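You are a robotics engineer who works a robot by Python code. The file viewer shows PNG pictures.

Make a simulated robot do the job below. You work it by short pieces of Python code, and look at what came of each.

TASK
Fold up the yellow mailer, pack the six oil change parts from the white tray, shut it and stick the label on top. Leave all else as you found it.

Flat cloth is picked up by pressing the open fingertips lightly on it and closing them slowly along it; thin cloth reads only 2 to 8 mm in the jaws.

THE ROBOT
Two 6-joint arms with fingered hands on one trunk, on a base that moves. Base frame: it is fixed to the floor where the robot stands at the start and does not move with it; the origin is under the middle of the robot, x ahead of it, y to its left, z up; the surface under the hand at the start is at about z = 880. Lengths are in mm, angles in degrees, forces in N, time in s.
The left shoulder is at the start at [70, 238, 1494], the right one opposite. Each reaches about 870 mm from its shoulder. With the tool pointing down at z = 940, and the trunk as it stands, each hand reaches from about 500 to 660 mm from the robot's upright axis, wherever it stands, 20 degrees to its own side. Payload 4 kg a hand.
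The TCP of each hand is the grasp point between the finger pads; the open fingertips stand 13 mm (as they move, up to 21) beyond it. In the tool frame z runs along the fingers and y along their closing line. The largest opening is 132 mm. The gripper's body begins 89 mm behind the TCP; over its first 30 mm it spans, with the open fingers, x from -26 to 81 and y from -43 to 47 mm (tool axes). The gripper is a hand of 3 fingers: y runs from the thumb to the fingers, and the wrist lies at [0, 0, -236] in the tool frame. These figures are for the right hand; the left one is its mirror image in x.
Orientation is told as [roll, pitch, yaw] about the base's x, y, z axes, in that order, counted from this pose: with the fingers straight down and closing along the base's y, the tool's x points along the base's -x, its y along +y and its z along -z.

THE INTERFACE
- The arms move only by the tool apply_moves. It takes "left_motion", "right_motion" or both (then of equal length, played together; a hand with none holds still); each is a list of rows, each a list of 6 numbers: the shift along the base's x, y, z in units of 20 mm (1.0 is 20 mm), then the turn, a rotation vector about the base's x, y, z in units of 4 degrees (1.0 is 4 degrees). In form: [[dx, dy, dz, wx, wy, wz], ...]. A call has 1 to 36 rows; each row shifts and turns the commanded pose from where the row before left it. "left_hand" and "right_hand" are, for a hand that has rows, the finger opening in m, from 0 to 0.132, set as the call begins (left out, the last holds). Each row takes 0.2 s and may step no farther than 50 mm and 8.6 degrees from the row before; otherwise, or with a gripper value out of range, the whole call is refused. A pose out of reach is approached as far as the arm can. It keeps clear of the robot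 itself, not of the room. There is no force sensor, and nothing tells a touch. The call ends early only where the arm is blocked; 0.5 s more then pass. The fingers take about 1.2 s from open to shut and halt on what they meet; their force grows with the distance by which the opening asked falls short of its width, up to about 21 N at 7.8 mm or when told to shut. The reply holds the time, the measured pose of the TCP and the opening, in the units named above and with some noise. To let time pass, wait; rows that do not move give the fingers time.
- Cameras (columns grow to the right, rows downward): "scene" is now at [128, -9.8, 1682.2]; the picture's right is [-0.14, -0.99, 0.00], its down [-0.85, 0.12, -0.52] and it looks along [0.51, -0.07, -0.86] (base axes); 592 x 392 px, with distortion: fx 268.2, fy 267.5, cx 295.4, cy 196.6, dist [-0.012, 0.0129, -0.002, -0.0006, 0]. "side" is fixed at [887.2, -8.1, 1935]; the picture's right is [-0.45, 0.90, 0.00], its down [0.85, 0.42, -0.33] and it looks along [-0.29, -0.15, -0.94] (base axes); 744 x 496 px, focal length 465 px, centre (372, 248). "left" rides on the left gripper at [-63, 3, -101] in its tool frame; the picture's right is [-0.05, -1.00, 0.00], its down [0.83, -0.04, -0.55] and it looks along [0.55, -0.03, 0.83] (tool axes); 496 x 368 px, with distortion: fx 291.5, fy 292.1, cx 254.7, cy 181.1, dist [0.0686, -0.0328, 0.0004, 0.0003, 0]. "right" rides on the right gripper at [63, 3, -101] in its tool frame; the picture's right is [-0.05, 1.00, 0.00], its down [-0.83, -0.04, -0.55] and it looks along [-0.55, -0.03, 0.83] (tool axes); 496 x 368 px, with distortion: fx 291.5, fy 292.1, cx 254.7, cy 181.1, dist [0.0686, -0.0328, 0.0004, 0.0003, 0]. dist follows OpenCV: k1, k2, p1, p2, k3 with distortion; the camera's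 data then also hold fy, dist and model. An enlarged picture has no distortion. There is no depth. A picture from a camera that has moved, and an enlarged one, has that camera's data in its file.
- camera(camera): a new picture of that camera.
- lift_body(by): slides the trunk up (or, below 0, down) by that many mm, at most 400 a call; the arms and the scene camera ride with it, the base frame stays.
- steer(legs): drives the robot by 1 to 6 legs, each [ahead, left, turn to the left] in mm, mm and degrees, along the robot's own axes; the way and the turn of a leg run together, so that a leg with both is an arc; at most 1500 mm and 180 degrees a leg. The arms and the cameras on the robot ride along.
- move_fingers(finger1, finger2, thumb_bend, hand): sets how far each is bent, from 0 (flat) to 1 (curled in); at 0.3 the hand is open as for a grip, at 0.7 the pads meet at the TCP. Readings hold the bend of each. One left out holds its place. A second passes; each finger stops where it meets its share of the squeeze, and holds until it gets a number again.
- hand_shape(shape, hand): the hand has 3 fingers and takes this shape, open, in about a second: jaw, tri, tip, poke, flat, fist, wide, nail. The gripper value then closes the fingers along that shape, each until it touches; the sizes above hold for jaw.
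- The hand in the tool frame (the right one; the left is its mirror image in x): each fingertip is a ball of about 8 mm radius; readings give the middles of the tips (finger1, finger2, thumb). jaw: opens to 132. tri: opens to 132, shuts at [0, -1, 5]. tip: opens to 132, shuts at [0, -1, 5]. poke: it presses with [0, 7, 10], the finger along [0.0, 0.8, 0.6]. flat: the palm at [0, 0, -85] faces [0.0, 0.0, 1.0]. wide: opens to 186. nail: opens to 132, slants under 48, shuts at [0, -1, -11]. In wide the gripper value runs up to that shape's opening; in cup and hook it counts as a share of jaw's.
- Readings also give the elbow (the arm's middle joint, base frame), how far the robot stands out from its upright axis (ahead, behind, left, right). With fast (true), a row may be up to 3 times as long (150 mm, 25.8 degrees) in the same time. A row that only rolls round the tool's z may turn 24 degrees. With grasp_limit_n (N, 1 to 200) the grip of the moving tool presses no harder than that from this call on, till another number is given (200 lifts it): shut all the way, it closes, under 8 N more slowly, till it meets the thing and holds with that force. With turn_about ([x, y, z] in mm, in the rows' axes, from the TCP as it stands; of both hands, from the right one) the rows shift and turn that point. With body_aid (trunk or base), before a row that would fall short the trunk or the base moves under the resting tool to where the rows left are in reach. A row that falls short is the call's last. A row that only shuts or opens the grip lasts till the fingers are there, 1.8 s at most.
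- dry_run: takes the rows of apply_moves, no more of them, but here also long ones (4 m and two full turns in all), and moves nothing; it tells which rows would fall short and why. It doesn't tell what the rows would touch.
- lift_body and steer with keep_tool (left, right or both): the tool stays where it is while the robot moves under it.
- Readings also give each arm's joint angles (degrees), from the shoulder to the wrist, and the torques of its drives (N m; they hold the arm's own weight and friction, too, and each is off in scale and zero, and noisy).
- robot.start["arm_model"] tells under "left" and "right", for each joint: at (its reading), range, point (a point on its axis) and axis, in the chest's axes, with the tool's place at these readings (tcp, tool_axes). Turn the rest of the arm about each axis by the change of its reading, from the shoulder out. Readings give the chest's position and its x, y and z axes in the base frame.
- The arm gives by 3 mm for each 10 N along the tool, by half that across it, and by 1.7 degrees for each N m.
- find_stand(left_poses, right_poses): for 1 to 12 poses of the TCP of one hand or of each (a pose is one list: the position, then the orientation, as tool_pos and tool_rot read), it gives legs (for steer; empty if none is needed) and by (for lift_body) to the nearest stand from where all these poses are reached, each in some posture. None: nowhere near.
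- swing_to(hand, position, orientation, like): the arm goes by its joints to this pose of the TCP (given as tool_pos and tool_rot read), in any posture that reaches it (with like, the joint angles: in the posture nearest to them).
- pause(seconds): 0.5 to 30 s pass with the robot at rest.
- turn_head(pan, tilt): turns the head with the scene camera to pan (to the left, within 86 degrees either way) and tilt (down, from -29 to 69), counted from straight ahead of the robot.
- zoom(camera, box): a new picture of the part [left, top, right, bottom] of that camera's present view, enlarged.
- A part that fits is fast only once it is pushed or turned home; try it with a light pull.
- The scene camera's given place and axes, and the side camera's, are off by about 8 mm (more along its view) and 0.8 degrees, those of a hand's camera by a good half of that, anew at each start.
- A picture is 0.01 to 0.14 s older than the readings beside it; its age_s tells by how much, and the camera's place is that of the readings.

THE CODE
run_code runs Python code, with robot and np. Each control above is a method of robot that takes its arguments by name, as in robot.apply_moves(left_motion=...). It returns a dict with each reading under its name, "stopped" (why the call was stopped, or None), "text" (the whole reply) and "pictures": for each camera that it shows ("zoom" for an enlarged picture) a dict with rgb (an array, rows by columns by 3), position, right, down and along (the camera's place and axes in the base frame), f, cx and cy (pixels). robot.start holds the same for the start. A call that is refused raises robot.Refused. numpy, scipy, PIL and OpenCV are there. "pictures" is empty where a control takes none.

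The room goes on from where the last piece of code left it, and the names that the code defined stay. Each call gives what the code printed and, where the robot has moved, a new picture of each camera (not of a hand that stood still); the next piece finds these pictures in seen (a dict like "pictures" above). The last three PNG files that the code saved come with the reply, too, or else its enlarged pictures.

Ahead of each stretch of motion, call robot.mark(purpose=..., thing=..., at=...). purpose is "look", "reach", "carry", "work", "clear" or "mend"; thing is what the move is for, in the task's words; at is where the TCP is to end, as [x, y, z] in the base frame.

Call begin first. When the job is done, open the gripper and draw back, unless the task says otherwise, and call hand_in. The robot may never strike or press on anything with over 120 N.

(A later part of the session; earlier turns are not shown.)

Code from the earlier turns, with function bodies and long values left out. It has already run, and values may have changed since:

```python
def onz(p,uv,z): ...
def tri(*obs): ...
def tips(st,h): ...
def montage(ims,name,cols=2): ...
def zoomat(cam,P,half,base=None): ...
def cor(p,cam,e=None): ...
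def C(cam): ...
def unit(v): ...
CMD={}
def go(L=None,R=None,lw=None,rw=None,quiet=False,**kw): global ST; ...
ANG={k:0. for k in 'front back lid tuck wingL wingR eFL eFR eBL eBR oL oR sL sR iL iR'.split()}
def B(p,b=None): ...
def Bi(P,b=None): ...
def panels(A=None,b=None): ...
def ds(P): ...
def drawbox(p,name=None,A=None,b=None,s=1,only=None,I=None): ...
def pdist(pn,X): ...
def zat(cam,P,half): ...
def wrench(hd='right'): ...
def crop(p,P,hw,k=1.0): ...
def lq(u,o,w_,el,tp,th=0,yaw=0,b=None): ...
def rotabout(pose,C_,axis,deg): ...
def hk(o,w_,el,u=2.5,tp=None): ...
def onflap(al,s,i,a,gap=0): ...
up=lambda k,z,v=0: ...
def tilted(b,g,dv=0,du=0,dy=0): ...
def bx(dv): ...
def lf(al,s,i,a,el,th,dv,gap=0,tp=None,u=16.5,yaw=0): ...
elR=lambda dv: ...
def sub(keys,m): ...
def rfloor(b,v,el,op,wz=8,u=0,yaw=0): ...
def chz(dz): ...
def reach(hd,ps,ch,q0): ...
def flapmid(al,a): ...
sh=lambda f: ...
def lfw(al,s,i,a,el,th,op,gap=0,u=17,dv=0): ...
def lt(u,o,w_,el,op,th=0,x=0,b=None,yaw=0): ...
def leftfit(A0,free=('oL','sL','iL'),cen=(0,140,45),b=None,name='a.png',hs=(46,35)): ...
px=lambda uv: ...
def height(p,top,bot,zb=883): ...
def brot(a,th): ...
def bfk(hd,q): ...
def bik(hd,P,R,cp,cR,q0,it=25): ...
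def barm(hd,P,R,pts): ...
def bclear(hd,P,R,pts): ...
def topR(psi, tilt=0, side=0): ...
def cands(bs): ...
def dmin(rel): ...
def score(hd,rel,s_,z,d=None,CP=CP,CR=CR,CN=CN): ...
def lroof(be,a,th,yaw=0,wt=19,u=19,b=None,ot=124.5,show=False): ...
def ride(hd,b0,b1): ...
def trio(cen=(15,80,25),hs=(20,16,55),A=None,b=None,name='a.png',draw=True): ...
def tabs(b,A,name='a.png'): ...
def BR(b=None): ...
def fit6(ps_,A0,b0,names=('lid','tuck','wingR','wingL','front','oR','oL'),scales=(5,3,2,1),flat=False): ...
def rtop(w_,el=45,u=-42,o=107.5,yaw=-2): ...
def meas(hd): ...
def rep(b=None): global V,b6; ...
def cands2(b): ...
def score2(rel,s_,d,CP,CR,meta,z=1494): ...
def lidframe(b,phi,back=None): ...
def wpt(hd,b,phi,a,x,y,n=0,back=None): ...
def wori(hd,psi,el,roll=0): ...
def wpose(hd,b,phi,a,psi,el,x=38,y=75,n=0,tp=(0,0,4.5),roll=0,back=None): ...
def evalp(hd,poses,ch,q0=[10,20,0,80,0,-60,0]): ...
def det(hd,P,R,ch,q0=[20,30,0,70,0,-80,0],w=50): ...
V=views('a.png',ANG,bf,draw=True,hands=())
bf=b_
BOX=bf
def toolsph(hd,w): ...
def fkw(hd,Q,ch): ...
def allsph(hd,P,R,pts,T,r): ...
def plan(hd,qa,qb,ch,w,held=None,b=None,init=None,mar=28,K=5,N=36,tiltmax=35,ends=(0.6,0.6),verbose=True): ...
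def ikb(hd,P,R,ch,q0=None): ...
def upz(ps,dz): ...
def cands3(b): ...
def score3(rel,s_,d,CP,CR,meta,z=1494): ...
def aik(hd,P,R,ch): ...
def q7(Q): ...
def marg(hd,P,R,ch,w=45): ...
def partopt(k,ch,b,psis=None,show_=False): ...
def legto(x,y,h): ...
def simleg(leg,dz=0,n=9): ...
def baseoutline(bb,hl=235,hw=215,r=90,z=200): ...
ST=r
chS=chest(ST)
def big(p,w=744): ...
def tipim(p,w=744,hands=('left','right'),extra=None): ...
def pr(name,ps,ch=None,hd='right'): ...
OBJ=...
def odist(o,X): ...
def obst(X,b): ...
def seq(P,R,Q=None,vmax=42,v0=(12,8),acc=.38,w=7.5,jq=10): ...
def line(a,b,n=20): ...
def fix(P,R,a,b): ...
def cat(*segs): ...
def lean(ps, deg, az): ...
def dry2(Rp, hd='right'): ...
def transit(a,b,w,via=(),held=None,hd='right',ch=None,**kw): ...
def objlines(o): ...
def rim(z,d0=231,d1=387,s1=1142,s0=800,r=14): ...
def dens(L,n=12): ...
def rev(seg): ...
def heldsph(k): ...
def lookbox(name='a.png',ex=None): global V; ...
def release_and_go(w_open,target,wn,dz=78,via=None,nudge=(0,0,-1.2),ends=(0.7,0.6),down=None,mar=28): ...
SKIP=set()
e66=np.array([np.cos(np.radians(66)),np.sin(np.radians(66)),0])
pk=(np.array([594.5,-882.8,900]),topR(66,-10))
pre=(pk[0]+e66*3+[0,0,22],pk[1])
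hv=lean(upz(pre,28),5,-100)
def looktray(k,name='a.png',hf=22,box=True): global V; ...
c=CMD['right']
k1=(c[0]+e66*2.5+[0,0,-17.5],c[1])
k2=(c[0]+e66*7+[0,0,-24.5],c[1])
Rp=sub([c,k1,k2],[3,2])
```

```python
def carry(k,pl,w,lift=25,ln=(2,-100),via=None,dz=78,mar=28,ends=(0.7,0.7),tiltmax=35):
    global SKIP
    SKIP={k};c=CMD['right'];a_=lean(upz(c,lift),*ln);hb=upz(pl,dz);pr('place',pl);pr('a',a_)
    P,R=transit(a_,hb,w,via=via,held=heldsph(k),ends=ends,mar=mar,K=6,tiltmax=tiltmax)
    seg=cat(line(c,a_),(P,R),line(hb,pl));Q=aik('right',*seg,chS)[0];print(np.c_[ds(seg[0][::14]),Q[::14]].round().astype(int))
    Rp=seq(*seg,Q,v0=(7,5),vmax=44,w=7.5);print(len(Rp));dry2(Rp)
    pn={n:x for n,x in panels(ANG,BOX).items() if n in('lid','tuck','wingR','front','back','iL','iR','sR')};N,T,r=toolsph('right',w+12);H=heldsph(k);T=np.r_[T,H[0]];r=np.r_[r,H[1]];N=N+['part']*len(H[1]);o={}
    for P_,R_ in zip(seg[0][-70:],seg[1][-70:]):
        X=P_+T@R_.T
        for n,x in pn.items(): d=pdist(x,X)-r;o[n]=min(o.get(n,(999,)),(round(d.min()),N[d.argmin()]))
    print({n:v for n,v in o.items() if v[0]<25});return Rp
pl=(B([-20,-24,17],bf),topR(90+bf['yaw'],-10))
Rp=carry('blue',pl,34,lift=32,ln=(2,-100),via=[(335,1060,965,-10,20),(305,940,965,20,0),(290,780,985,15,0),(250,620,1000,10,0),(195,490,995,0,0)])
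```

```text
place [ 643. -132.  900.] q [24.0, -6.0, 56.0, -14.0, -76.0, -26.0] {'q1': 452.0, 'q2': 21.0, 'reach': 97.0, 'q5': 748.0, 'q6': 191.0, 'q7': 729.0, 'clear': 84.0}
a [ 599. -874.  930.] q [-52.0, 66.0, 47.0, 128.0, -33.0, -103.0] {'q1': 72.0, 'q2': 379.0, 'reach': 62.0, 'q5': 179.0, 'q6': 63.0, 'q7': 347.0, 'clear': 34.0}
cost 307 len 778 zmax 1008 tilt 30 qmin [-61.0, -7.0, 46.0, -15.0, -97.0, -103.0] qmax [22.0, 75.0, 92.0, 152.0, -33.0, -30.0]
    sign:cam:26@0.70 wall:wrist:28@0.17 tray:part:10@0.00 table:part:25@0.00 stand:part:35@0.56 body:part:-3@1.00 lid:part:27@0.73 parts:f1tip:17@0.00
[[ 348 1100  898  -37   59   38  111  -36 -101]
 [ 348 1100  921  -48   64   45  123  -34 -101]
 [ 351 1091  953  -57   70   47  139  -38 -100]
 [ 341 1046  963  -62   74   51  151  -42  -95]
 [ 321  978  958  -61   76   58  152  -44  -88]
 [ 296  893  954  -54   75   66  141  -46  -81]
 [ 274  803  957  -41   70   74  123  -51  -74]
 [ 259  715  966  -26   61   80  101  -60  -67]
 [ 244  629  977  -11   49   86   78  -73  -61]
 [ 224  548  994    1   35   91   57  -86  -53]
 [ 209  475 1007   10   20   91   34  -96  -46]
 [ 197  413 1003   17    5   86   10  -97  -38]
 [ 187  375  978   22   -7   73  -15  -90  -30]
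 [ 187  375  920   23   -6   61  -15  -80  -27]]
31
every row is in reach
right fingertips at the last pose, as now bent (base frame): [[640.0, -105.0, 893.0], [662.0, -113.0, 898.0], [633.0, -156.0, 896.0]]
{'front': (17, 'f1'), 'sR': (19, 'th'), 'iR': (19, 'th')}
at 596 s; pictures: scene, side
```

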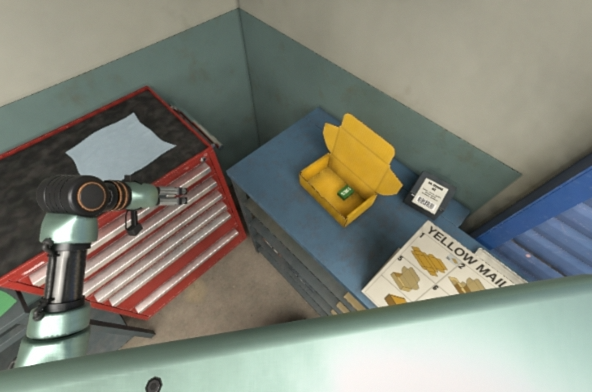

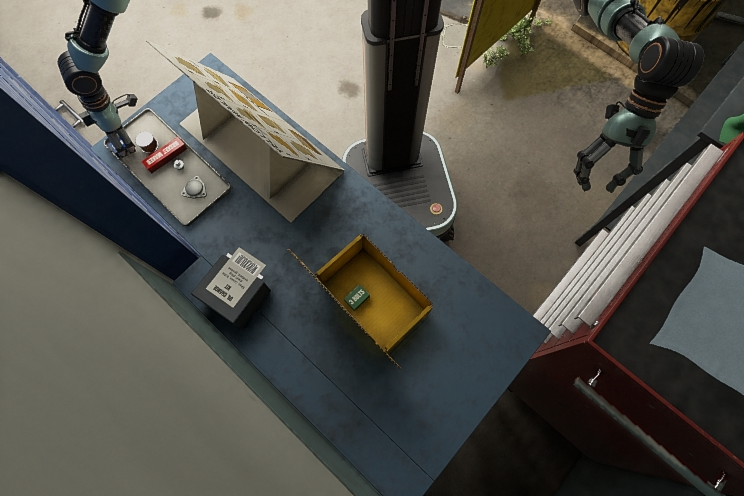

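```python
robot.mark(purpose='carry',thing='blue grease box',at=[float(x) for x in pl[0]])
go(R=Rp)
lookbox()
print(Bi(meas('right')[0]),[Bi(t).round(1) for t in tips(ST,'right')])
for psi in(67,247):
  for tl in(-8,-4,0,4,8):
    pk=(np.array([574.8,-757.1,900]),topR(psi,tl));pr(f'pick {psi} {tl}',pk)
for psi in(90,270):
  for tl in(-8,-4,0,4,8): pr(f'place {psi} {tl}',(B([7,-24,36]),topR(psi+bf['yaw'],tl)))
```

```text
t 603.6 stopped None base [73.3, -297.9, 38.0] chest z 1492.1
right [ 641.8 -131.5  899.5] err [-1.1  0.  -0.3] [-0.1  0.   0.1] w 31.2 q [ 22.7  -5.9  58.6 -14.5 -76.8 -26.5] 
    tq [15.2, -1.98, 7.06, 0.05, 0.0, -0.07] tips [[12.2, 22.5, 5.7], [-12.2, 23.3, 4.5], [-0.3, -24.4, 4.0]]
[-21.  -24.3  16.7] [array([-32.1,  -1.9,   8.9]), array([-8.2, -1. , 14.3]), array([-20. , -48.7,  12.9])]
pick 67 -8 [ 575. -757.  900.] q [-61.0, 70.0, 75.0, 87.0, -21.0, -51.0] {'q1': 27.0, 'q2': 386.0, 'reach': 194.0, 'q5': 383.0, 'q6': 27.0, 'q7': 604.0, 'clear': 26.0}
pick 67 -4 [ 575. -757.  900.] q [-57.0, 69.0, 71.0, 96.0, -28.0, -61.0] {'q1': 46.0, 'q2': 391.0, 'reach': 174.0, 'q5': 342.0, 'q6': 47.0, 'q7': 553.0, 'clear': 37.0}
pick 67 0 [ 575. -757.  900.] q [-52.0, 67.0, 67.0, 99.0, -35.0, -68.0] {'q1': 70.0, 'q2': 387.0, 'reach': 151.0, 'q5': 325.0, 'q6': 69.0, 'q7': 521.0, 'clear': 45.0}
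pick 67 4 [ 575. -757.  900.] q [-46.0, 65.0, 62.0, 99.0, -43.0, -73.0] {'q1': 99.0, 'q2': 377.0, 'reach': 126.0, 'q5': 323.0, 'q6': 93.0, 'q7': 497.0, 'clear': 45.0}
pick 67 8 [ 575. -757.  900.] q [-40.0, 63.0, 56.0, 98.0, -51.0, -77.0] {'q1': 132.0, 'q2': 365.0, 'reach': 100.0, 'q5': 330.0, 'q6': 118.0, 'q7': 477.0, 'clear': 29.0}
pick 247 -8 [ 575. -757.  900.] q [-40.0, 63.0, 56.0, 98.0, -51.0, 103.0] {'q1': 132.0, 'q2': 365.0, 'reach': 100.0, 'q5': 330.0, 'q6': 118.0, 'q7': 343.0, 'clear': 13.0}
pick 247 -4 [ 575. -757.  900.] q [-46.0, 65.0, 62.0, 99.0, -43.0, 107.0] {'q1': 99.0, 'q2': 377.0, 'reach': 126.0, 'q5': 323.0, 'q6': 93.0, 'q7': 323.0, 'clear': 20.0}
pick 247 0 [ 575. -757.  900.] q [-52.0, 67.0, 67.0, 99.0, -35.0, 112.0] {'q1': 70.0, 'q2': 387.0, 'reach': 151.0, 'q5': 325.0, 'q6': 69.0, 'q7': 299.0, 'clear': 27.0}
pick 247 4 [ 575. -757.  900.] q [-57.0, 69.0, 71.0, 96.0, -28.0, 119.0] {'q1': 46.0, 'q2': 391.0, 'reach': 174.0, 'q5': 342.0, 'q6': 47.0, 'q7': 267.0, 'clear': 34.0}
pick 247 8 [ 575. -757.  900.] q [-61.0, 70.0, 75.0, 87.0, -21.0, 129.0] {'q1': 27.0, 'q2': 386.0, 'reach': 194.0, 'q5': 383.0, 'q6': 27.0, 'q7': 216.0, 'clear': 26.0}
place 90 -8 [ 668. -141.  919.] q [27.0, -2.0, 55.0, -9.0, -79.0, -29.0] {'q1': 466.0, 'q2': 38.0, 'reach': 96.0, 'q5': 774.0, 'q6': 181.0, 'q7': 716.0, 'clear': 85.0}
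place 90 -4 [ 668. -141.  919.] q [29.0, -1.0, 53.0, -4.0, -80.0, -30.0] {'q1': 476.0, 'q2': 45.0, 'reach': 84.0, 'q5': 799.0, 'q6': 176.0, 'q7': 709.0, 'clear': 77.0}
place 90 0 [ 668. -141.  919.] q [32.0, 1.0, 49.0, 1.0, -81.0, -32.0] {'q1': 488.0, 'q2': 53.0, 'reach': 71.0, 'q5': 817.0, 'q6': 172.0, 'q7': 701.0, 'clear': 72.0}
place 90 4 [ 668. -141.  919.] q [34.0, 2.0, 45.0, 5.0, -81.0, -33.0] {'q1': 501.0, 'q2': 60.0, 'reach': 56.0, 'q5': 795.0, 'q6': 170.0, 'q7': 693.0, 'clear': 69.0}
place 90 8 [ 668. -141.  919.] q [37.0, 3.0, 39.0, 9.0, -81.0, -35.0] {'q1': 516.0, 'q2': 67.0, 'reach': 38.0, 'q5': 773.0, 'q6': 172.0, 'q7': 683.0, 'clear': 70.0}
place 270 -8 [ 668. -141.  919.] q [37.0, 3.0, 39.0, 9.0, -81.0, 145.0] {'q1': 516.0, 'q2': 67.0, 'reach': 38.0, 'q5': 773.0, 'q6': 172.0, 'q7': 137.0, 'clear': 70.0}
place 270 -4 [ 668. -141.  919.] q [34.0, 2.0, 45.0, 5.0, -81.0, 147.0] {'q1': 501.0, 'q2': 60.0, 'reach': 56.0, 'q5': 795.0, 'q6': 170.0, 'q7': 127.0, 'clear': 69.0}
place 270 0 [ 668. -141.  919.] q [32.0, 1.0, 49.0, 1.0, -81.0, 148.0] {'q1': 488.0, 'q2': 53.0, 'reach': 71.0, 'q5': 817.0, 'q6': 172.0, 'q7': 119.0, 'clear': 72.0}
place 270 4 [ 668. -141.  919.] q [29.0, -1.0, 53.0, -4.0, -80.0, 150.0] {'q1': 476.0, 'q2': 45.0, 'reach': 84.0, 'q5': 799.0, 'q6': 176.0, 'q7': 111.0, 'clear': 77.0}
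place 270 8 [ 668. -141.  919.] q [27.0, -2.0, 55.0, -9.0, -79.0, 151.0] {'q1': 466.0, 'q2': 38.0, 'reach': 96.0, 'q5': 774.0, 'q6': 181.0, 'q7': 104.0, 'clear': 85.0}
at 604 s; pictures: scene, right, side, a.png
```

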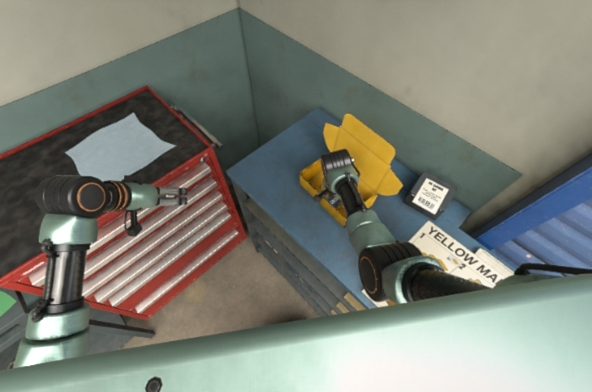

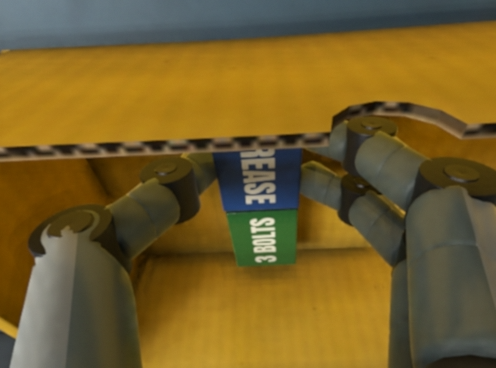

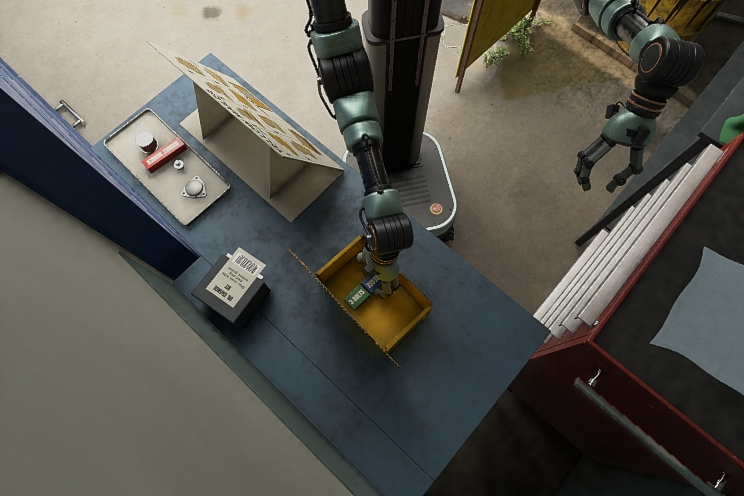

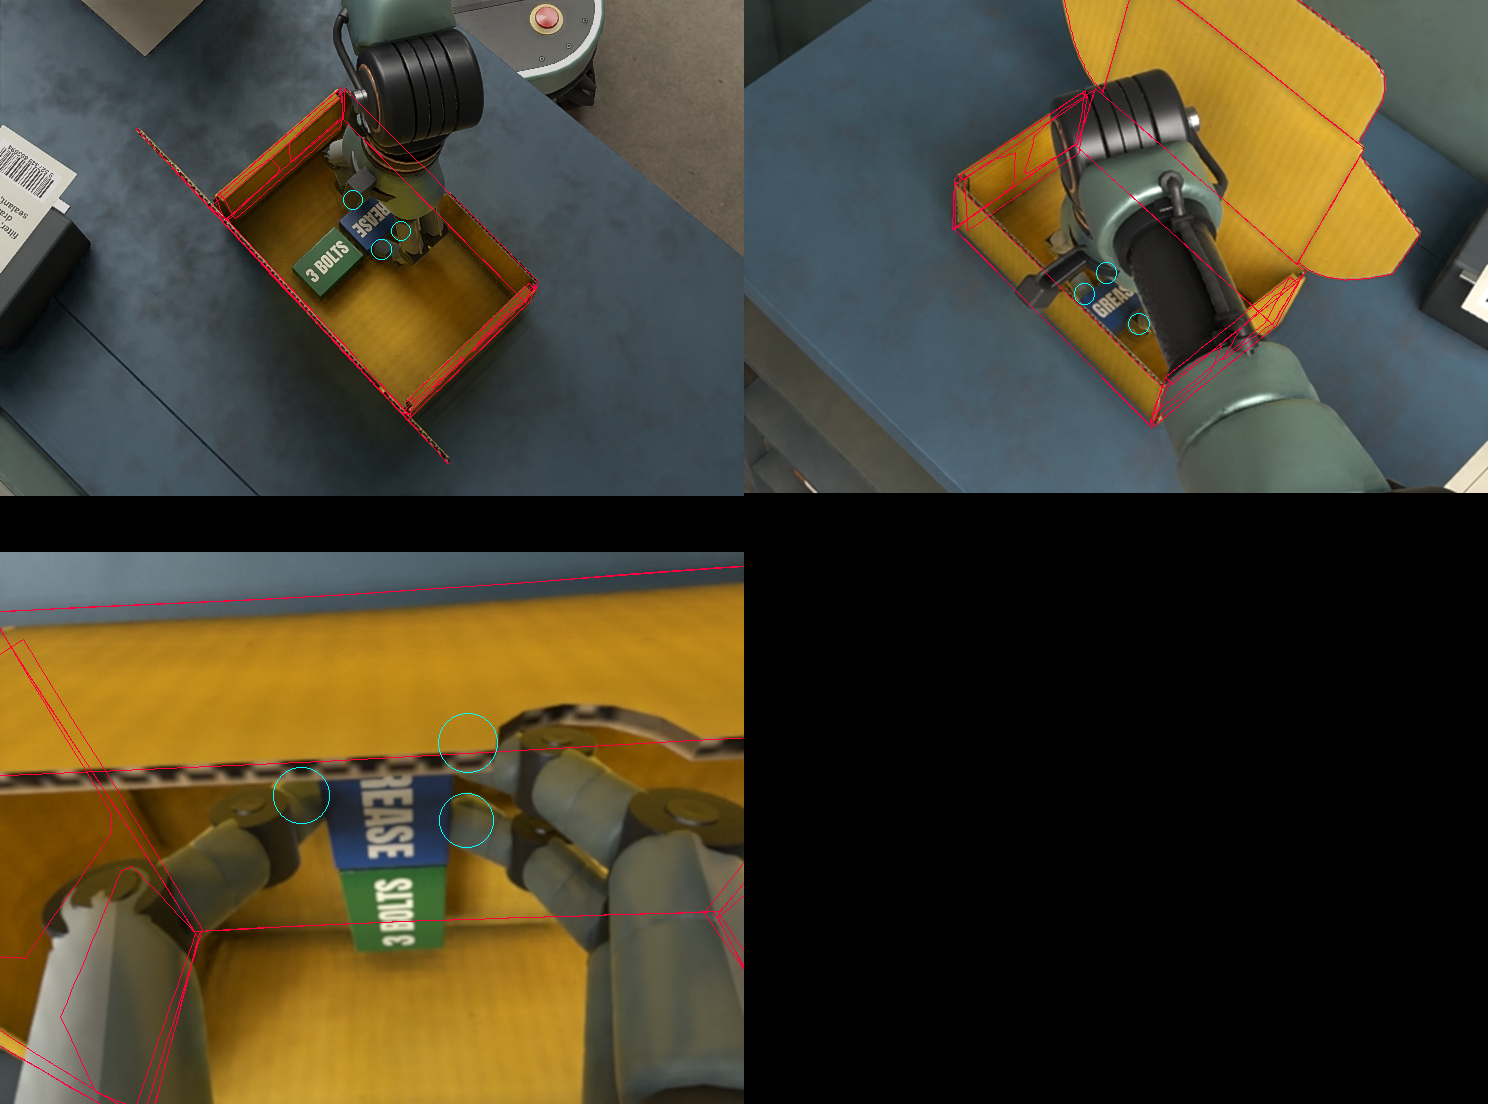

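```python
OBJ['blue']=dict(c=B([-21,-24.3,0]),yaw=bf['yaw']+90,h=(17,24.3,18.3));SKIP=set()
p1=zat('side',OBJ['plug']['c']+[0,0,10],8);p2=zat('side',OBJ['cover']['c']+[0,0,8],17)
montage([big(p1),big(p2)],'a.png');print(p1['rgb'].shape)
for psi in(-20,10,40):
  for tl in(0,3,6): pr(f'pick {psi} {tl}',(np.array([582.9,-708.6,905]),topR(psi,tl)))
for psi in(0,180):
  for tl in(0,3,6): pr(f'place {psi} {tl}',(B([3,15,22]),topR(psi+bf['yaw'],tl*(1 if psi==0 else -1))))
```

```text
(496, 744, 3)
pick -20 0 [ 583. -709.  905.] q [-52.0, 70.0, 76.0, 89.0, -35.0, 34.0] {'q1': 68.0, 'q2': 386.0, 'reach': 199.0, 'q5': 374.0, 'q6': 69.0, 'q7': 690.0, 'clear': 47.0}
pick -20 3 [ 583. -709.  905.] q [-54.0, 70.0, 74.0, 97.0, -32.0, 27.0] {'q1': 61.0, 'q2': 385.0, 'reach': 192.0, 'q5': 334.0, 'q6': 61.0, 'q7': 726.0, 'clear': 47.0}
pick -20 6 [ 583. -709.  905.] q [-55.0, 70.0, 73.0, 106.0, -31.0, 19.0] {'q1': 57.0, 'q2': 386.0, 'reach': 183.0, 'q5': 292.0, 'q6': 56.0, 'q7': 767.0, 'clear': 46.0}
pick 10 0 [ 583. -709.  905.] q [-52.0, 70.0, 76.0, 89.0, -35.0, 4.0] {'q1': 68.0, 'q2': 386.0, 'reach': 199.0, 'q5': 374.0, 'q6': 69.0, 'q7': 840.0, 'clear': 47.0}
pick 10 3 [ 583. -709.  905.] q [-52.0, 69.0, 73.0, 97.0, -35.0, -4.0] {'q1': 72.0, 'q2': 389.0, 'reach': 184.0, 'q5': 335.0, 'q6': 70.0, 'q7': 838.0, 'clear': 50.0}
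pick 10 6 [ 583. -709.  905.] q [-50.0, 68.0, 70.0, 104.0, -37.0, -12.0] {'q1': 78.0, 'q2': 391.0, 'reach': 168.0, 'q5': 301.0, 'q6': 75.0, 'q7': 799.0, 'clear': 51.0}
pick 40 0 [ 583. -709.  905.] q [-52.0, 70.0, 76.0, 89.0, -35.0, -26.0] {'q1': 68.0, 'q2': 386.0, 'reach': 199.0, 'q5': 374.0, 'q6': 69.0, 'q7': 730.0, 'clear': 47.0}
pick 40 3 [ 583. -709.  905.] q [-50.0, 69.0, 72.0, 95.0, -38.0, -33.0] {'q1': 81.0, 'q2': 392.0, 'reach': 180.0, 'q5': 346.0, 'q6': 79.0, 'q7': 693.0, 'clear': 52.0}
pick 40 6 [ 583. -709.  905.] q [-47.0, 67.0, 69.0, 99.0, -43.0, -39.0] {'q1': 97.0, 'q2': 385.0, 'reach': 160.0, 'q5': 327.0, 'q6': 92.0, 'q7': 663.0, 'clear': 47.0}
place 0 0 [ 678. -103.  905.] q [47.0, -2.0, 19.0, -1.0, -66.0, 60.0] {'q1': 566.0, 'q2': 42.0, 'reach': 3.0, 'q5': 814.0, 'q6': 161.0, 'q7': 558.0, 'clear': 95.0}
place 0 3 [ 678. -103.  905.] q [40.0, -1.0, 31.0, 1.0, -69.0, 59.0] {'q1': 532.0, 'q2': 44.0, 'reach': 21.0, 'q5': 816.0, 'q6': 171.0, 'q7': 564.0, 'clear': 95.0}
place 0 6 [ 678. -103.  905.] q [36.0, -1.0, 38.0, 3.0, -69.0, 58.0] {'q1': 511.0, 'q2': 47.0, 'reach': 37.0, 'q5': 806.0, 'q6': 172.0, 'q7': 570.0, 'clear': 85.0}
place 180 0 [ 678. -103.  905.] q [47.0, -2.0, 19.0, -1.0, -66.0, -120.0] {'q1': 566.0, 'q2': 42.0, 'reach': 3.0, 'q5': 814.0, 'q6': 161.0, 'q7': 262.0, 'clear': 95.0}
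place 180 3 [ 678. -103.  905.] q [40.0, -1.0, 31.0, 1.0, -69.0, -121.0] {'q1': 532.0, 'q2': 44.0, 'reach': 21.0, 'q5': 816.0, 'q6': 171.0, 'q7': 256.0, 'clear': 95.0}
place 180 6 [ 678. -103.  905.] q [36.0, -1.0, 38.0, 3.0, -69.0, -122.0] {'q1': 511.0, 'q2': 47.0, 'reach': 37.0, 'q5': 806.0, 'q6': 172.0, 'q7': 250.0, 'clear': 85.0}
at 604 s; pictures: a.png
```

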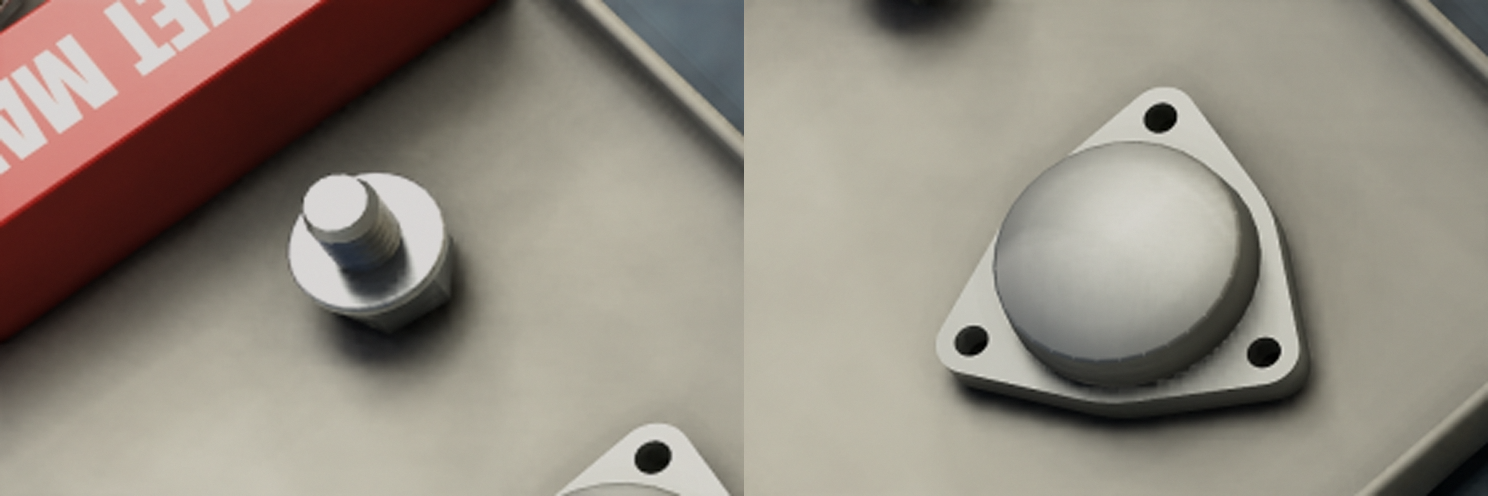

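```python
pk=(np.array([582.9,-708.6,896.5]),topR(5,5))
pre=upz(pk,24);hv=lean(upz(pre,28),7,-30);pr('pre',pre);pr('hv',hv)
VB=[(195,490,995,0,0),(250,620,1000,10,0),(285,780,985,20,0)]
Rp=release_and_go(43,hv,43,via=VB,nudge=(0,0,0),down=pre);dry2(Rp)
```

```text
pre [ 583. -709.  920.] q [-60.0, 76.0, 75.0, 113.0, -30.0, -7.0] {'q1': 30.0, 'q2': 355.0, 'reach': 195.0, 'q5': 256.0, 'q6': 54.0, 'q7': 827.0, 'clear': 60.0}
hv [ 583. -709.  948.] q [-73.0, 89.0, 72.0, 148.0, -33.0, -27.0] {'q1': -35.0, 'q2': 292.0, 'reach': 179.0, 'q5': 81.0, 'q6': 62.0, 'q7': 725.0, 'clear': 32.0}
cost 175 len 597 zmax 1006 tilt 18 qmin [-73.0, -7.0, 72.0, -15.0, -102.0, -30.0] qmax [22.0, 88.0, 97.0, 147.0, -33.0, -20.0]
    sign:cam:27@0.42 wall:wrist:28@0.79 disp:f2:27@0.61 tray:f2tip:38@1.00 stand:th:27@0.44 body:f1tip:8@0.00 lid:f2:26@0.36 parts:f2tip:31@1.00
[[ 187  375  900   24   -6   56  -14  -76  -26]
 [ 187  375  957   22   -7   69  -15  -87  -29]
 [ 188  394  995   19   -3   82   -6  -96  -29]
 [ 190  448 1005   13    7   92   10 -101  -27]
 [ 195  511 1000    6   18   97   25 -102  -24]
 [ 210  573  986    1   29   95   39  -99  -22]
 [ 229  633  972   -4   40   91   52  -92  -20]
 [ 248  687  961  -12   49   87   65  -82  -20]
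 [ 262  741  955  -21   58   83   78  -71  -21]
 [ 270  794  953  -33   67   81   93  -60  -22]
 [ 276  846  953  -46   75   78  110  -50  -24]
 [ 282  897  952  -59   82   75  127  -41  -25]
 [ 288  946  948  -73   89   72  148  -33  -27]
 [ 288  946  928  -62   78   74  120  -31  -11]]
26
right hand would fall short: row 22 (row 22: joint 1 at its end (1 is at the shoulder); short by 24.0 mm and 6.0 degrees; another posture of the arm reaches the last pose; with body_aid the robot looks for a place from which the rows are in reach)
right fingertips at the last pose, as now bent (base frame): [[603.0, -695.0, 917.0], [605.0, -718.0, 916.0], [558.0, -711.0, 917.0]]
at 604 s; pictures: scene, side
```

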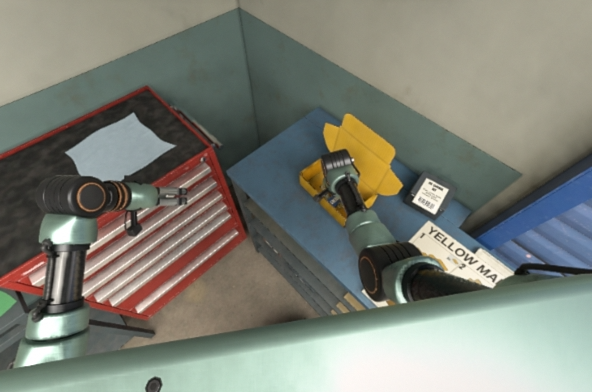

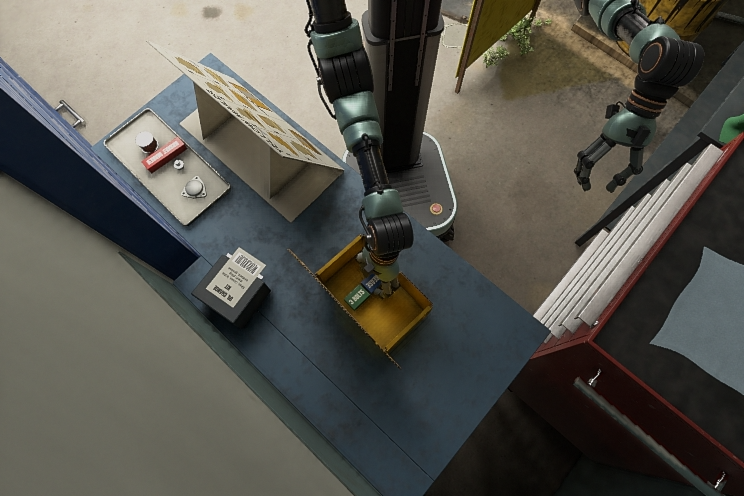

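```python
def autolean(ps,mx=20,pen=1.2,cap=40):
    C_=[(0,0)]+[(dg,az) for dg in np.arange(2,mx+.1,2) for az in range(-180,180,15)];L=[lean(ps,*c) for c in C_]
    m,Q=marg('right',np.array([l[0] for l in L]),np.array([l[1] for l in L]),chS);m=np.c_[m,(81-Q[:,1])*5]
    s=np.minimum(m.min(1),cap)-pen*np.array([c[0] for c in C_]);i=s.argmax();print('lean',C_[i],m[i].min().round());return C_[i]
pre=upz(pk,22);pre=lean(pre,*autolean(pre,6));hv=upz(pk,50);hv=lean(hv,*autolean(hv));pr('pre',pre);pr('hv',hv)
Rp=release_and_go(43,hv,43,via=VB,nudge=(0,0,0),down=pre);dry2(Rp)
```

```text
lean (np.float64(2.0), -30) 40.0
lean (np.float64(18.0), -90) 40.0
pre [ 583. -709.  918.] q [-55.0, 73.0, 72.0, 111.0, -35.0, -8.0] {'q1': 53.0, 'q2': 370.0, 'reach': 179.0, 'q5': 266.0, 'q6': 70.0, 'q7': 820.0, 'clear': 52.0}
hv [ 583. -709.  946.] q [-58.0, 72.0, 61.0, 149.0, -46.0, -45.0] {'q1': 40.0, 'q2': 373.0, 'reach': 122.0, 'q5': 74.0, 'q6': 103.0, 'q7': 637.0, 'clear': 40.0}
cost 166 len 597 zmax 1004 tilt 25 qmin [-58.0, -7.0, 61.0, -15.0, -95.0, -50.0] qmax [22.0, 72.0, 96.0, 149.0, -47.0, -30.0]
    sign:cam:27@0.39 wall:wrist:28@0.76 disp:f2:32@0.64 tray:thtip:32@0.79 body:f1tip:8@0.00 lid:f2:27@0.39 parts:f2tip:29@0.90
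[[ 187  375  900   24   -6   56  -14  -76  -26]
 [ 187  375  957   22   -7   69  -15  -87  -29]
 [ 191  385  992   19   -3   80   -5  -93  -33]
 [ 202  427 1003   14    7   90   12  -95  -38]
 [ 215  484 1000    7   19   95   28  -93  -43]
 [ 229  545  987    0   31   95   43  -88  -48]
 [ 242  607  971   -7   42   91   58  -80  -50]
 [ 253  667  959  -15   51   86   74  -71  -49]
 [ 264  725  950  -24   59   81   89  -62  -48]
 [ 271  781  945  -33   64   75  105  -56  -47]
 [ 278  837  942  -41   68   70  120  -51  -46]
 [ 283  892  943  -50   71   66  135  -48  -45]
 [ 288  946  946  -58   72   61  149  -46  -45]
 [ 288  946  926  -58   74   70  126  -35  -21]]
28
every row is in reach
right fingertips at the last pose, as now bent (base frame): [[604.0, -694.0, 915.0], [606.0, -718.0, 913.0], [558.0, -710.0, 916.0]]
at 604 s; pictures: scene, side
```

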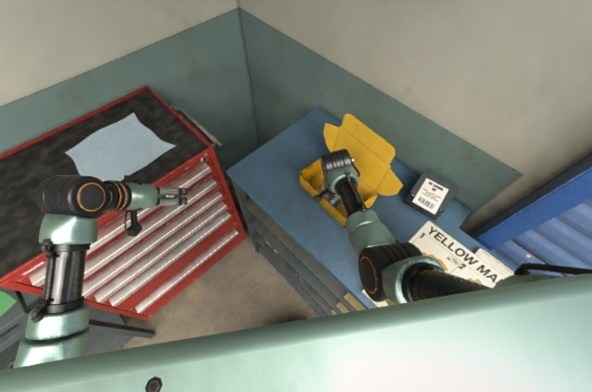

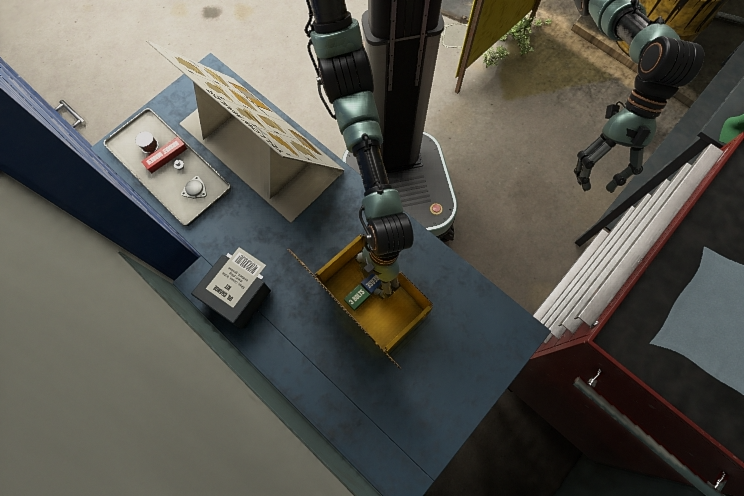

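```python
robot.mark(purpose='reach',thing='drain plug',at=[float(x) for x in pk[0]])
go(R=Rp,rw=43)
looktray('plug',hf=18)
pz=zoomat('right',OBJ['plug']['c']+[0,0,12],45,C('right'));pz=cor(pz,'right');ps_=zat('side',OBJ['plug']['c']+[0,0,10],8)
montage([big(pz),big(ps_)],'b.png');print(pz['rgb'].shape)
```

```text
t 611.0 stopped None base [73.3, -297.9, 38.0] chest z 1492.1
right [ 581.3 -709.4  919.3] err [-1.6 -0.8  0.8] [ 0.1 -0.   0.2] w 41.2 q [-58.2  74.3  73.1 113.5 -33.2  -9.2] 
    tq [-0.91, 9.38, -0.86, 0.06, 0.08, 0.03] tips [[12.3, 28.9, 4.9], [-11.4, 28.8, 5.7], [0.2, -31.4, 5.1]]
tips [[308.7, 924.9, 915.0], [317.0, 946.9, 911.6], [256.8, 957.8, 915.1]]
(369, 496, 3)
at 611 s; pictures: scene, right, side, a.png, b.png
```

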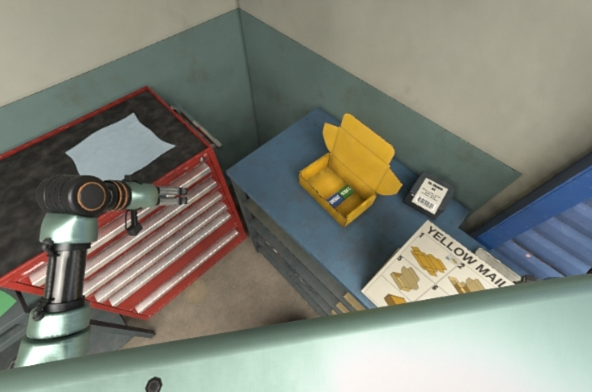

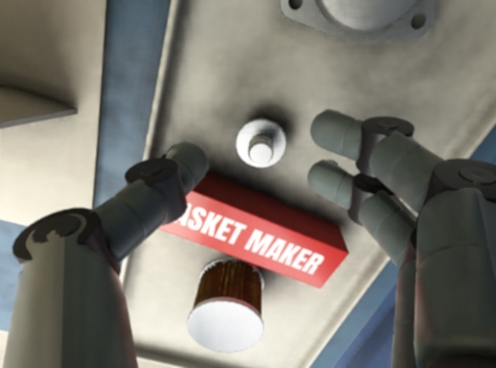

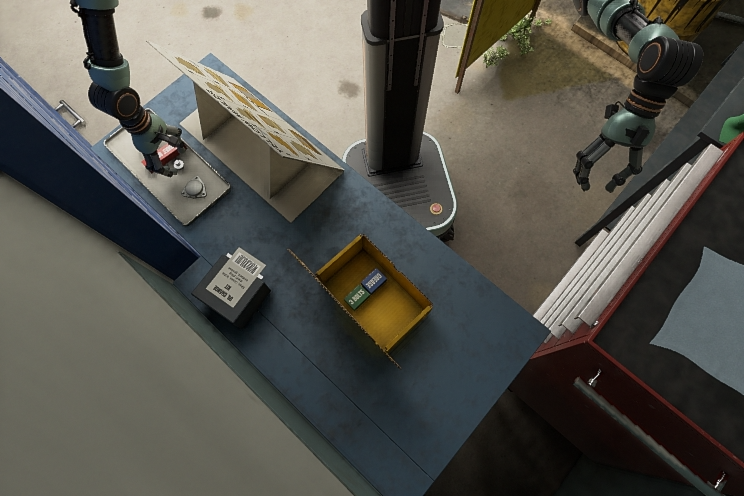

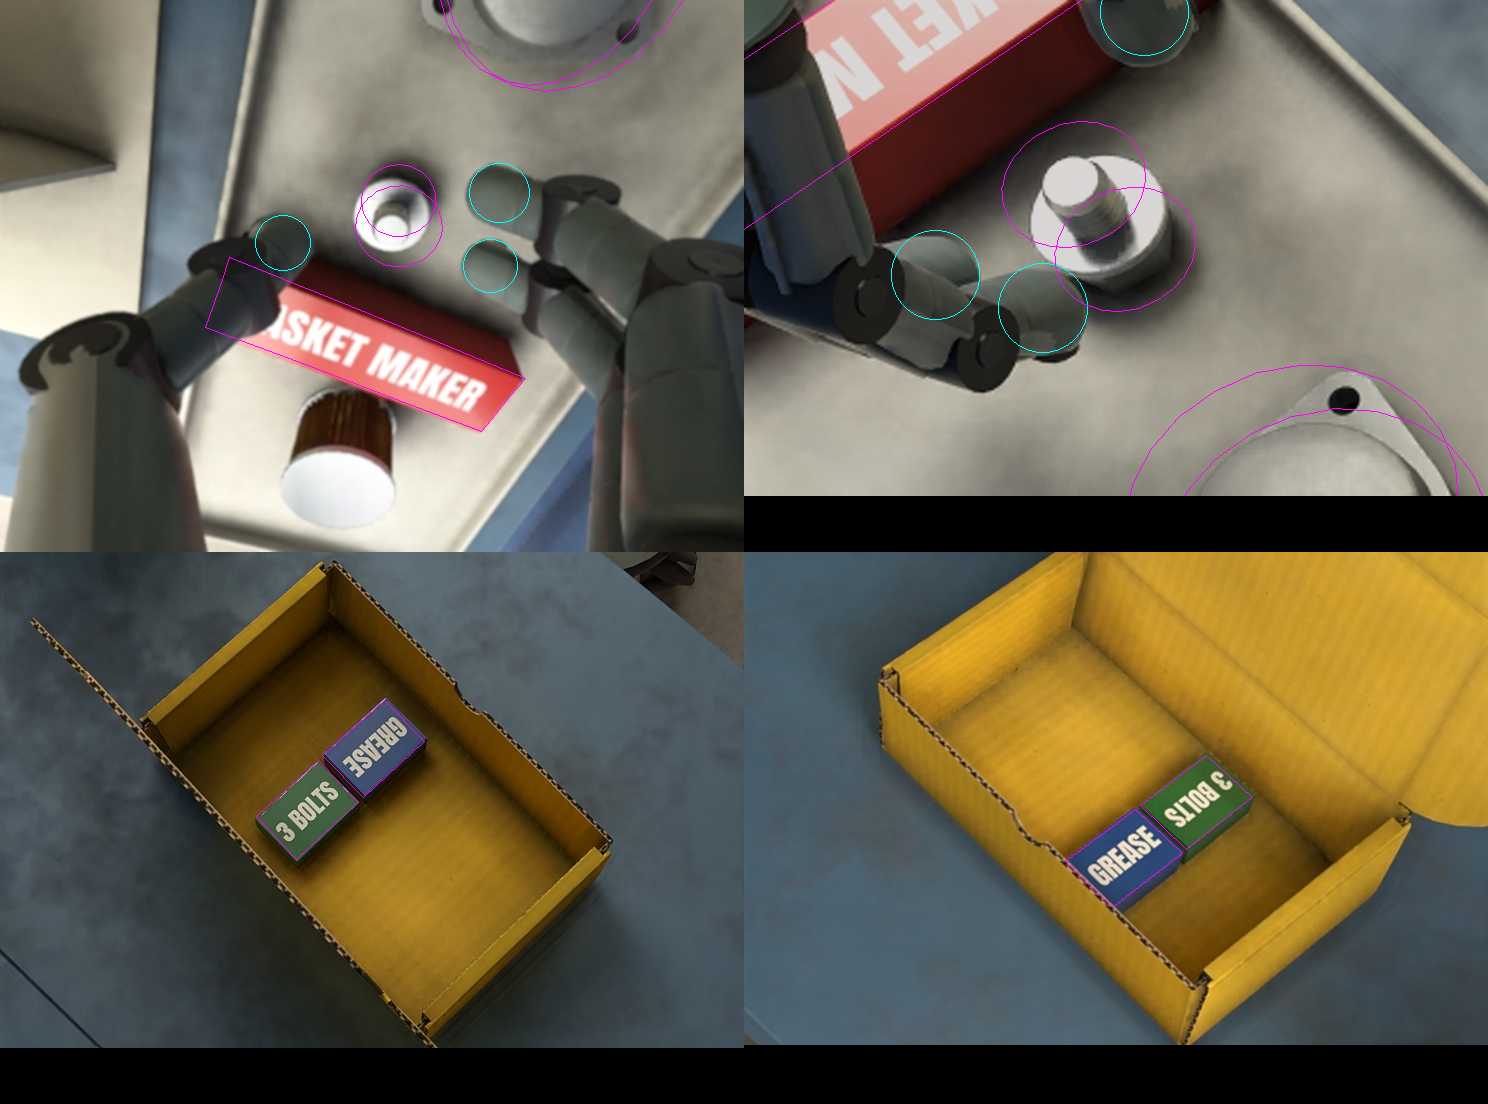

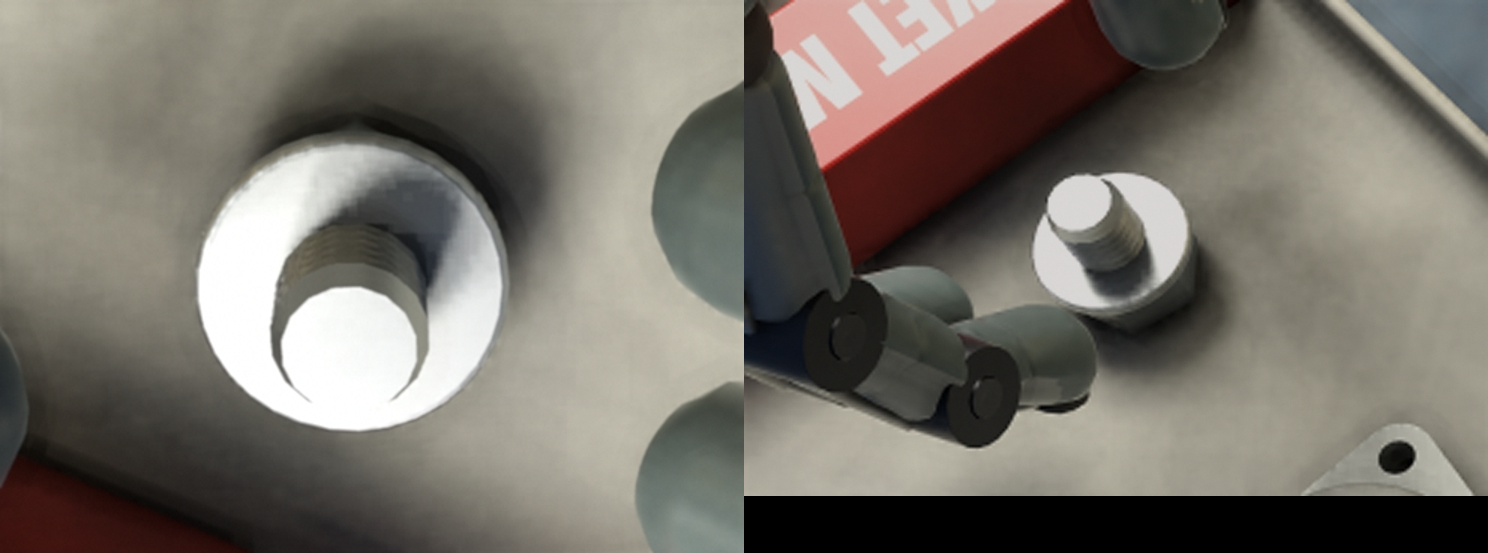

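```python
print(tri((pz,(233.6,190.3)),(ps_,(367.5,241))),tri((pz,(232.3,231)),(ps_,(335.5,203.5))))
for z in(892,894,896):
    a=onz(pz,(197.5/1.5,190),z);b=onz(pz,(502/1.5,190),z);c=onz(pz,(233.6,190.3),z);d=onz(ps_,(367.5,241),z)
    e=[onz(ps_,uv,z) for uv in((289,252),(447,231))]
    print(z,c,d,np.linalg.norm(a-b),np.linalg.norm(e[0]-e[1]))
print('side hex foot',[np.linalg.norm(onz(ps_,(1140-744,333),z)[:2]-onz(ps_,(367.5,241),894)[:2]).round(1) for z in(882,883,884)])
```

```text
(array([ 581.2, -711.3,  891. ]), [0.5, 0.5]) (array([ 581.1, -712. ,  902.2]), [0.5, 0.5])
892 [ 580.8 -710.5  892. ] [ 581.7 -711.   892. ] 24.63406769074303 24.897888291258276
894 [ 580.8 -709.8  894. ] [ 582.3 -709.7  894. ] 24.2750893338653 24.850333023356193
896 [ 580.8 -709.   896. ] [ 582.9 -708.3  896. ] 23.916110976987447 24.80277775545427
side hex foot [np.float64(9.9), np.float64(10.5), np.float64(11.1)]
at 611 s; pictures: none, as the robot has not moved
```

```python
pk=(np.array([582.3,-709.6,895.8]),topR(5,4.5))
go(R=seq(*line(CMD['right'],pk),v0=(7,4)),quiet=True);print(ds(tips(ST,'right')).round(1).tolist())
go(R=[CMD['right']],rw=0,grasp_limit_n=10)
looktray('plug',box=False,hf=14)
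pl=(B([4,17,13.5],bf),topR(bf['yaw'],5))
VC=[(285,780,975,20,0),(250,620,1000,10,0),(200,490,1000,0,0)]
ln=autolean(upz(CMD['right'],22),8)
Rp=carry('plug',pl,22,lift=22,ln=ln,via=VC,dz=82)
```

```text
[[308.2, 926.0, 895.5], [315.5, 949.6, 893.7], [256.1, 958.8, 894.3]]
t 613.0 stopped None base [73.3, -297.9, 38.0] chest z 1493.4
right [ 584.2 -709.7  899.5] err [ 1.9 -0.1  3.7] [-0.3 -0.4 -0. ] w 27.7 q [-50.6  67.1  71.3  98.5 -35.4  -3.2] 
    tq [-3.77, 7.53, 0.2, 0.24, -0.77, 0.06] tips [[11.7, 22.1, 5.3], [-12.4, 26.2, 4.8], [-0.3, -21.3, 4.0]]
tips [[305.7, 927.5, 895.2], [318.1, 948.5, 894.0], [269.4, 954.2, 895.3]]
lean (np.float64(2.0), -30) 40.0
place [ 680. -102.  896.] q [40.0, -1.0, 30.0, 2.0, -66.0, 58.0] {'q1': 530.0, 'q2': 46.0, 'reach': 18.0, 'q5': 809.0, 'q6': 161.0, 'q7': 569.0, 'clear': 86.0}
a [ 582. -710.  918.] q [-56.0, 73.0, 72.0, 110.0, -35.0, -7.0] {'q1': 52.0, 'q2': 370.0, 'reach': 180.0, 'q5': 272.0, 'q6': 70.0, 'q7': 825.0, 'clear': 53.0}
cost 206 len 661 zmax 1007 tilt 13 qmin [-55.0, -1.0, 58.0, 2.0, -107.0, -7.0] qmax [33.0, 76.0, 97.0, 109.0, -35.0, 59.0]
    sign:palm:28@0.58 wall:wrist:28@0.16 disp:f2:39@0.40 tray:part:2@0.00 table:part:17@0.00 stand:th:26@0.47 body:part:2@1.00 lid:f2:18@1.00 parts:part:16@0.00
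[[ 287  947  896  -48   66   70   97  -38   -4]
 [ 287  947  912  -53   71   72  106  -36   -6]
 [ 287  936  935  -53   76   74  103  -44   -2]
 [ 284  891  953  -45   76   79   92  -55    5]
 [ 279  828  967  -33   70   85   80  -66   12]
 [ 271  757  980  -21   61   90   69  -79   20]
 [ 253  689  991  -10   50   93   58  -90   27]
 [ 224  626  997   -2   38   96   47 -100   34]
 [ 195  565 1002    3   26   97   36 -105   41]
 [ 178  504 1006    9   16   95   25 -107   46]
 [ 178  443 1006   16    8   88   16 -104   51]
 [ 193  383 1000   24    2   75    8  -98   55]
 [ 215  336  978   33   -1   57    2  -86   59]
 [ 215  336  918   37   -1   40    2  -73   59]]
24
every row is in reach
right fingertips at the last pose, as now bent (base frame): [[704.0, -98.0, 893.0], [699.0, -122.0, 891.0], [659.0, -94.0, 892.0]]
{'front': (12, 'th'), 'back': (9, 'f2'), 'lid': (10, 'f2')}
at 613 s; pictures: scene, right, side, a.png
```

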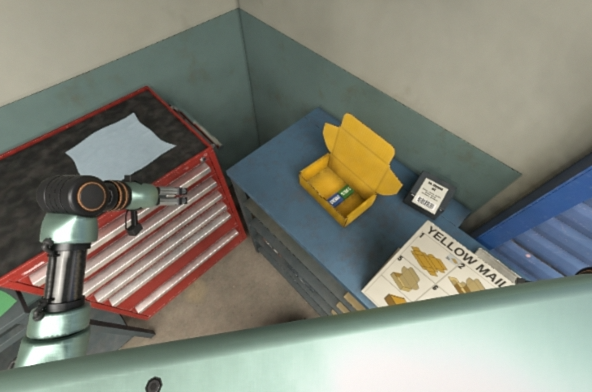

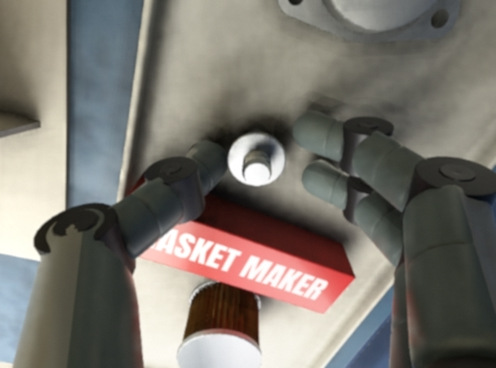

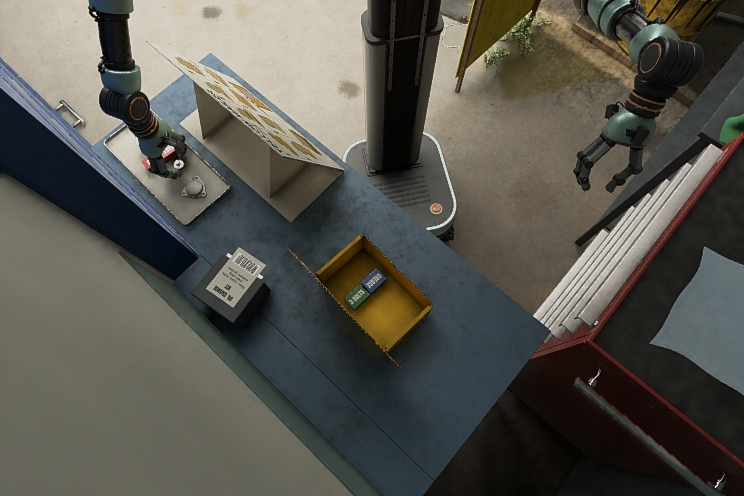

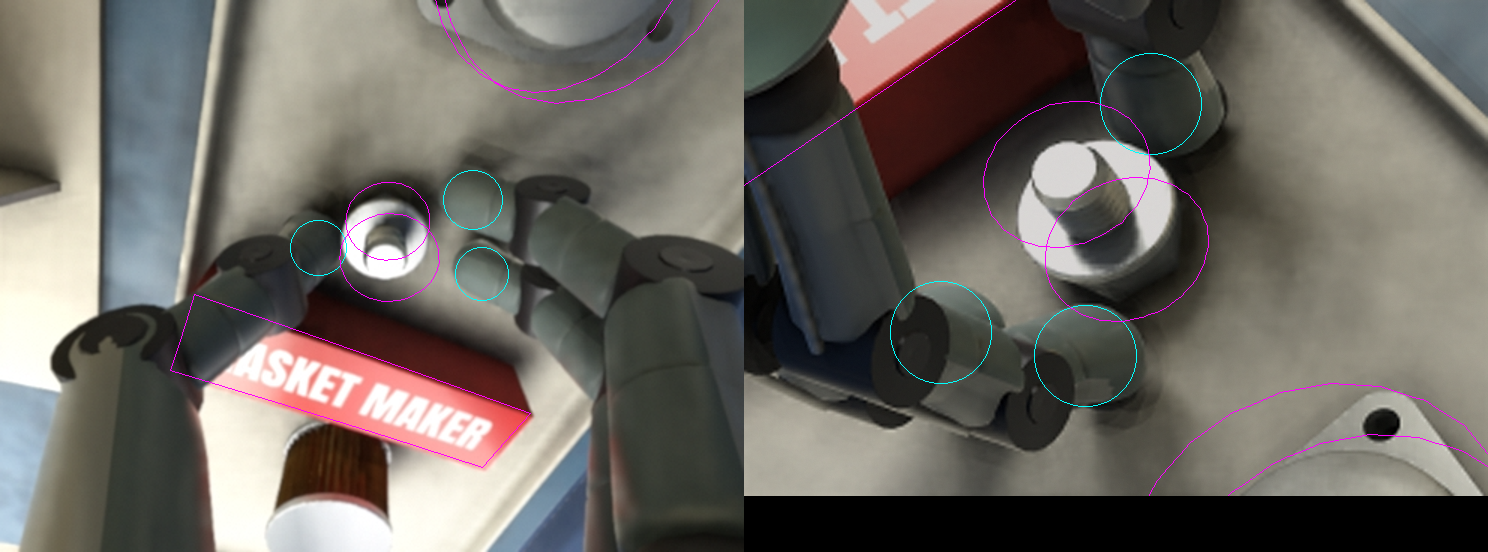

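```python
c=CMD['right'];k=(c[0]+[-1,0,3.6],c[1])
go(R=[k,k,k],rw=0,grasp_limit_n=10)
looktray('plug',box=False,hf=14)
```

```text
t 614.1 stopped None base [73.3, -297.9, 38.0] chest z 1493.5
right [ 579.1 -708.   902.1] err [-2.2  1.6  2.7] [-0.   0.1 -0.1] w 15.8 q [-52.1  68.2  72.2 100.2 -34.9  -3.2] 
    tq [-1.63, 9.7, -1.15, 0.07, 0.21, 0.05] tips [[12.3, 13.7, 4.7], [-12.2, 20.7, 5.2], [0.1, -13.2, 3.5]]
tips [[292.3, 929.7, 898.4], [307.5, 950.1, 895.9], [271.5, 950.8, 898.6]]
at 614 s; pictures: scene, right, side, a.png
```

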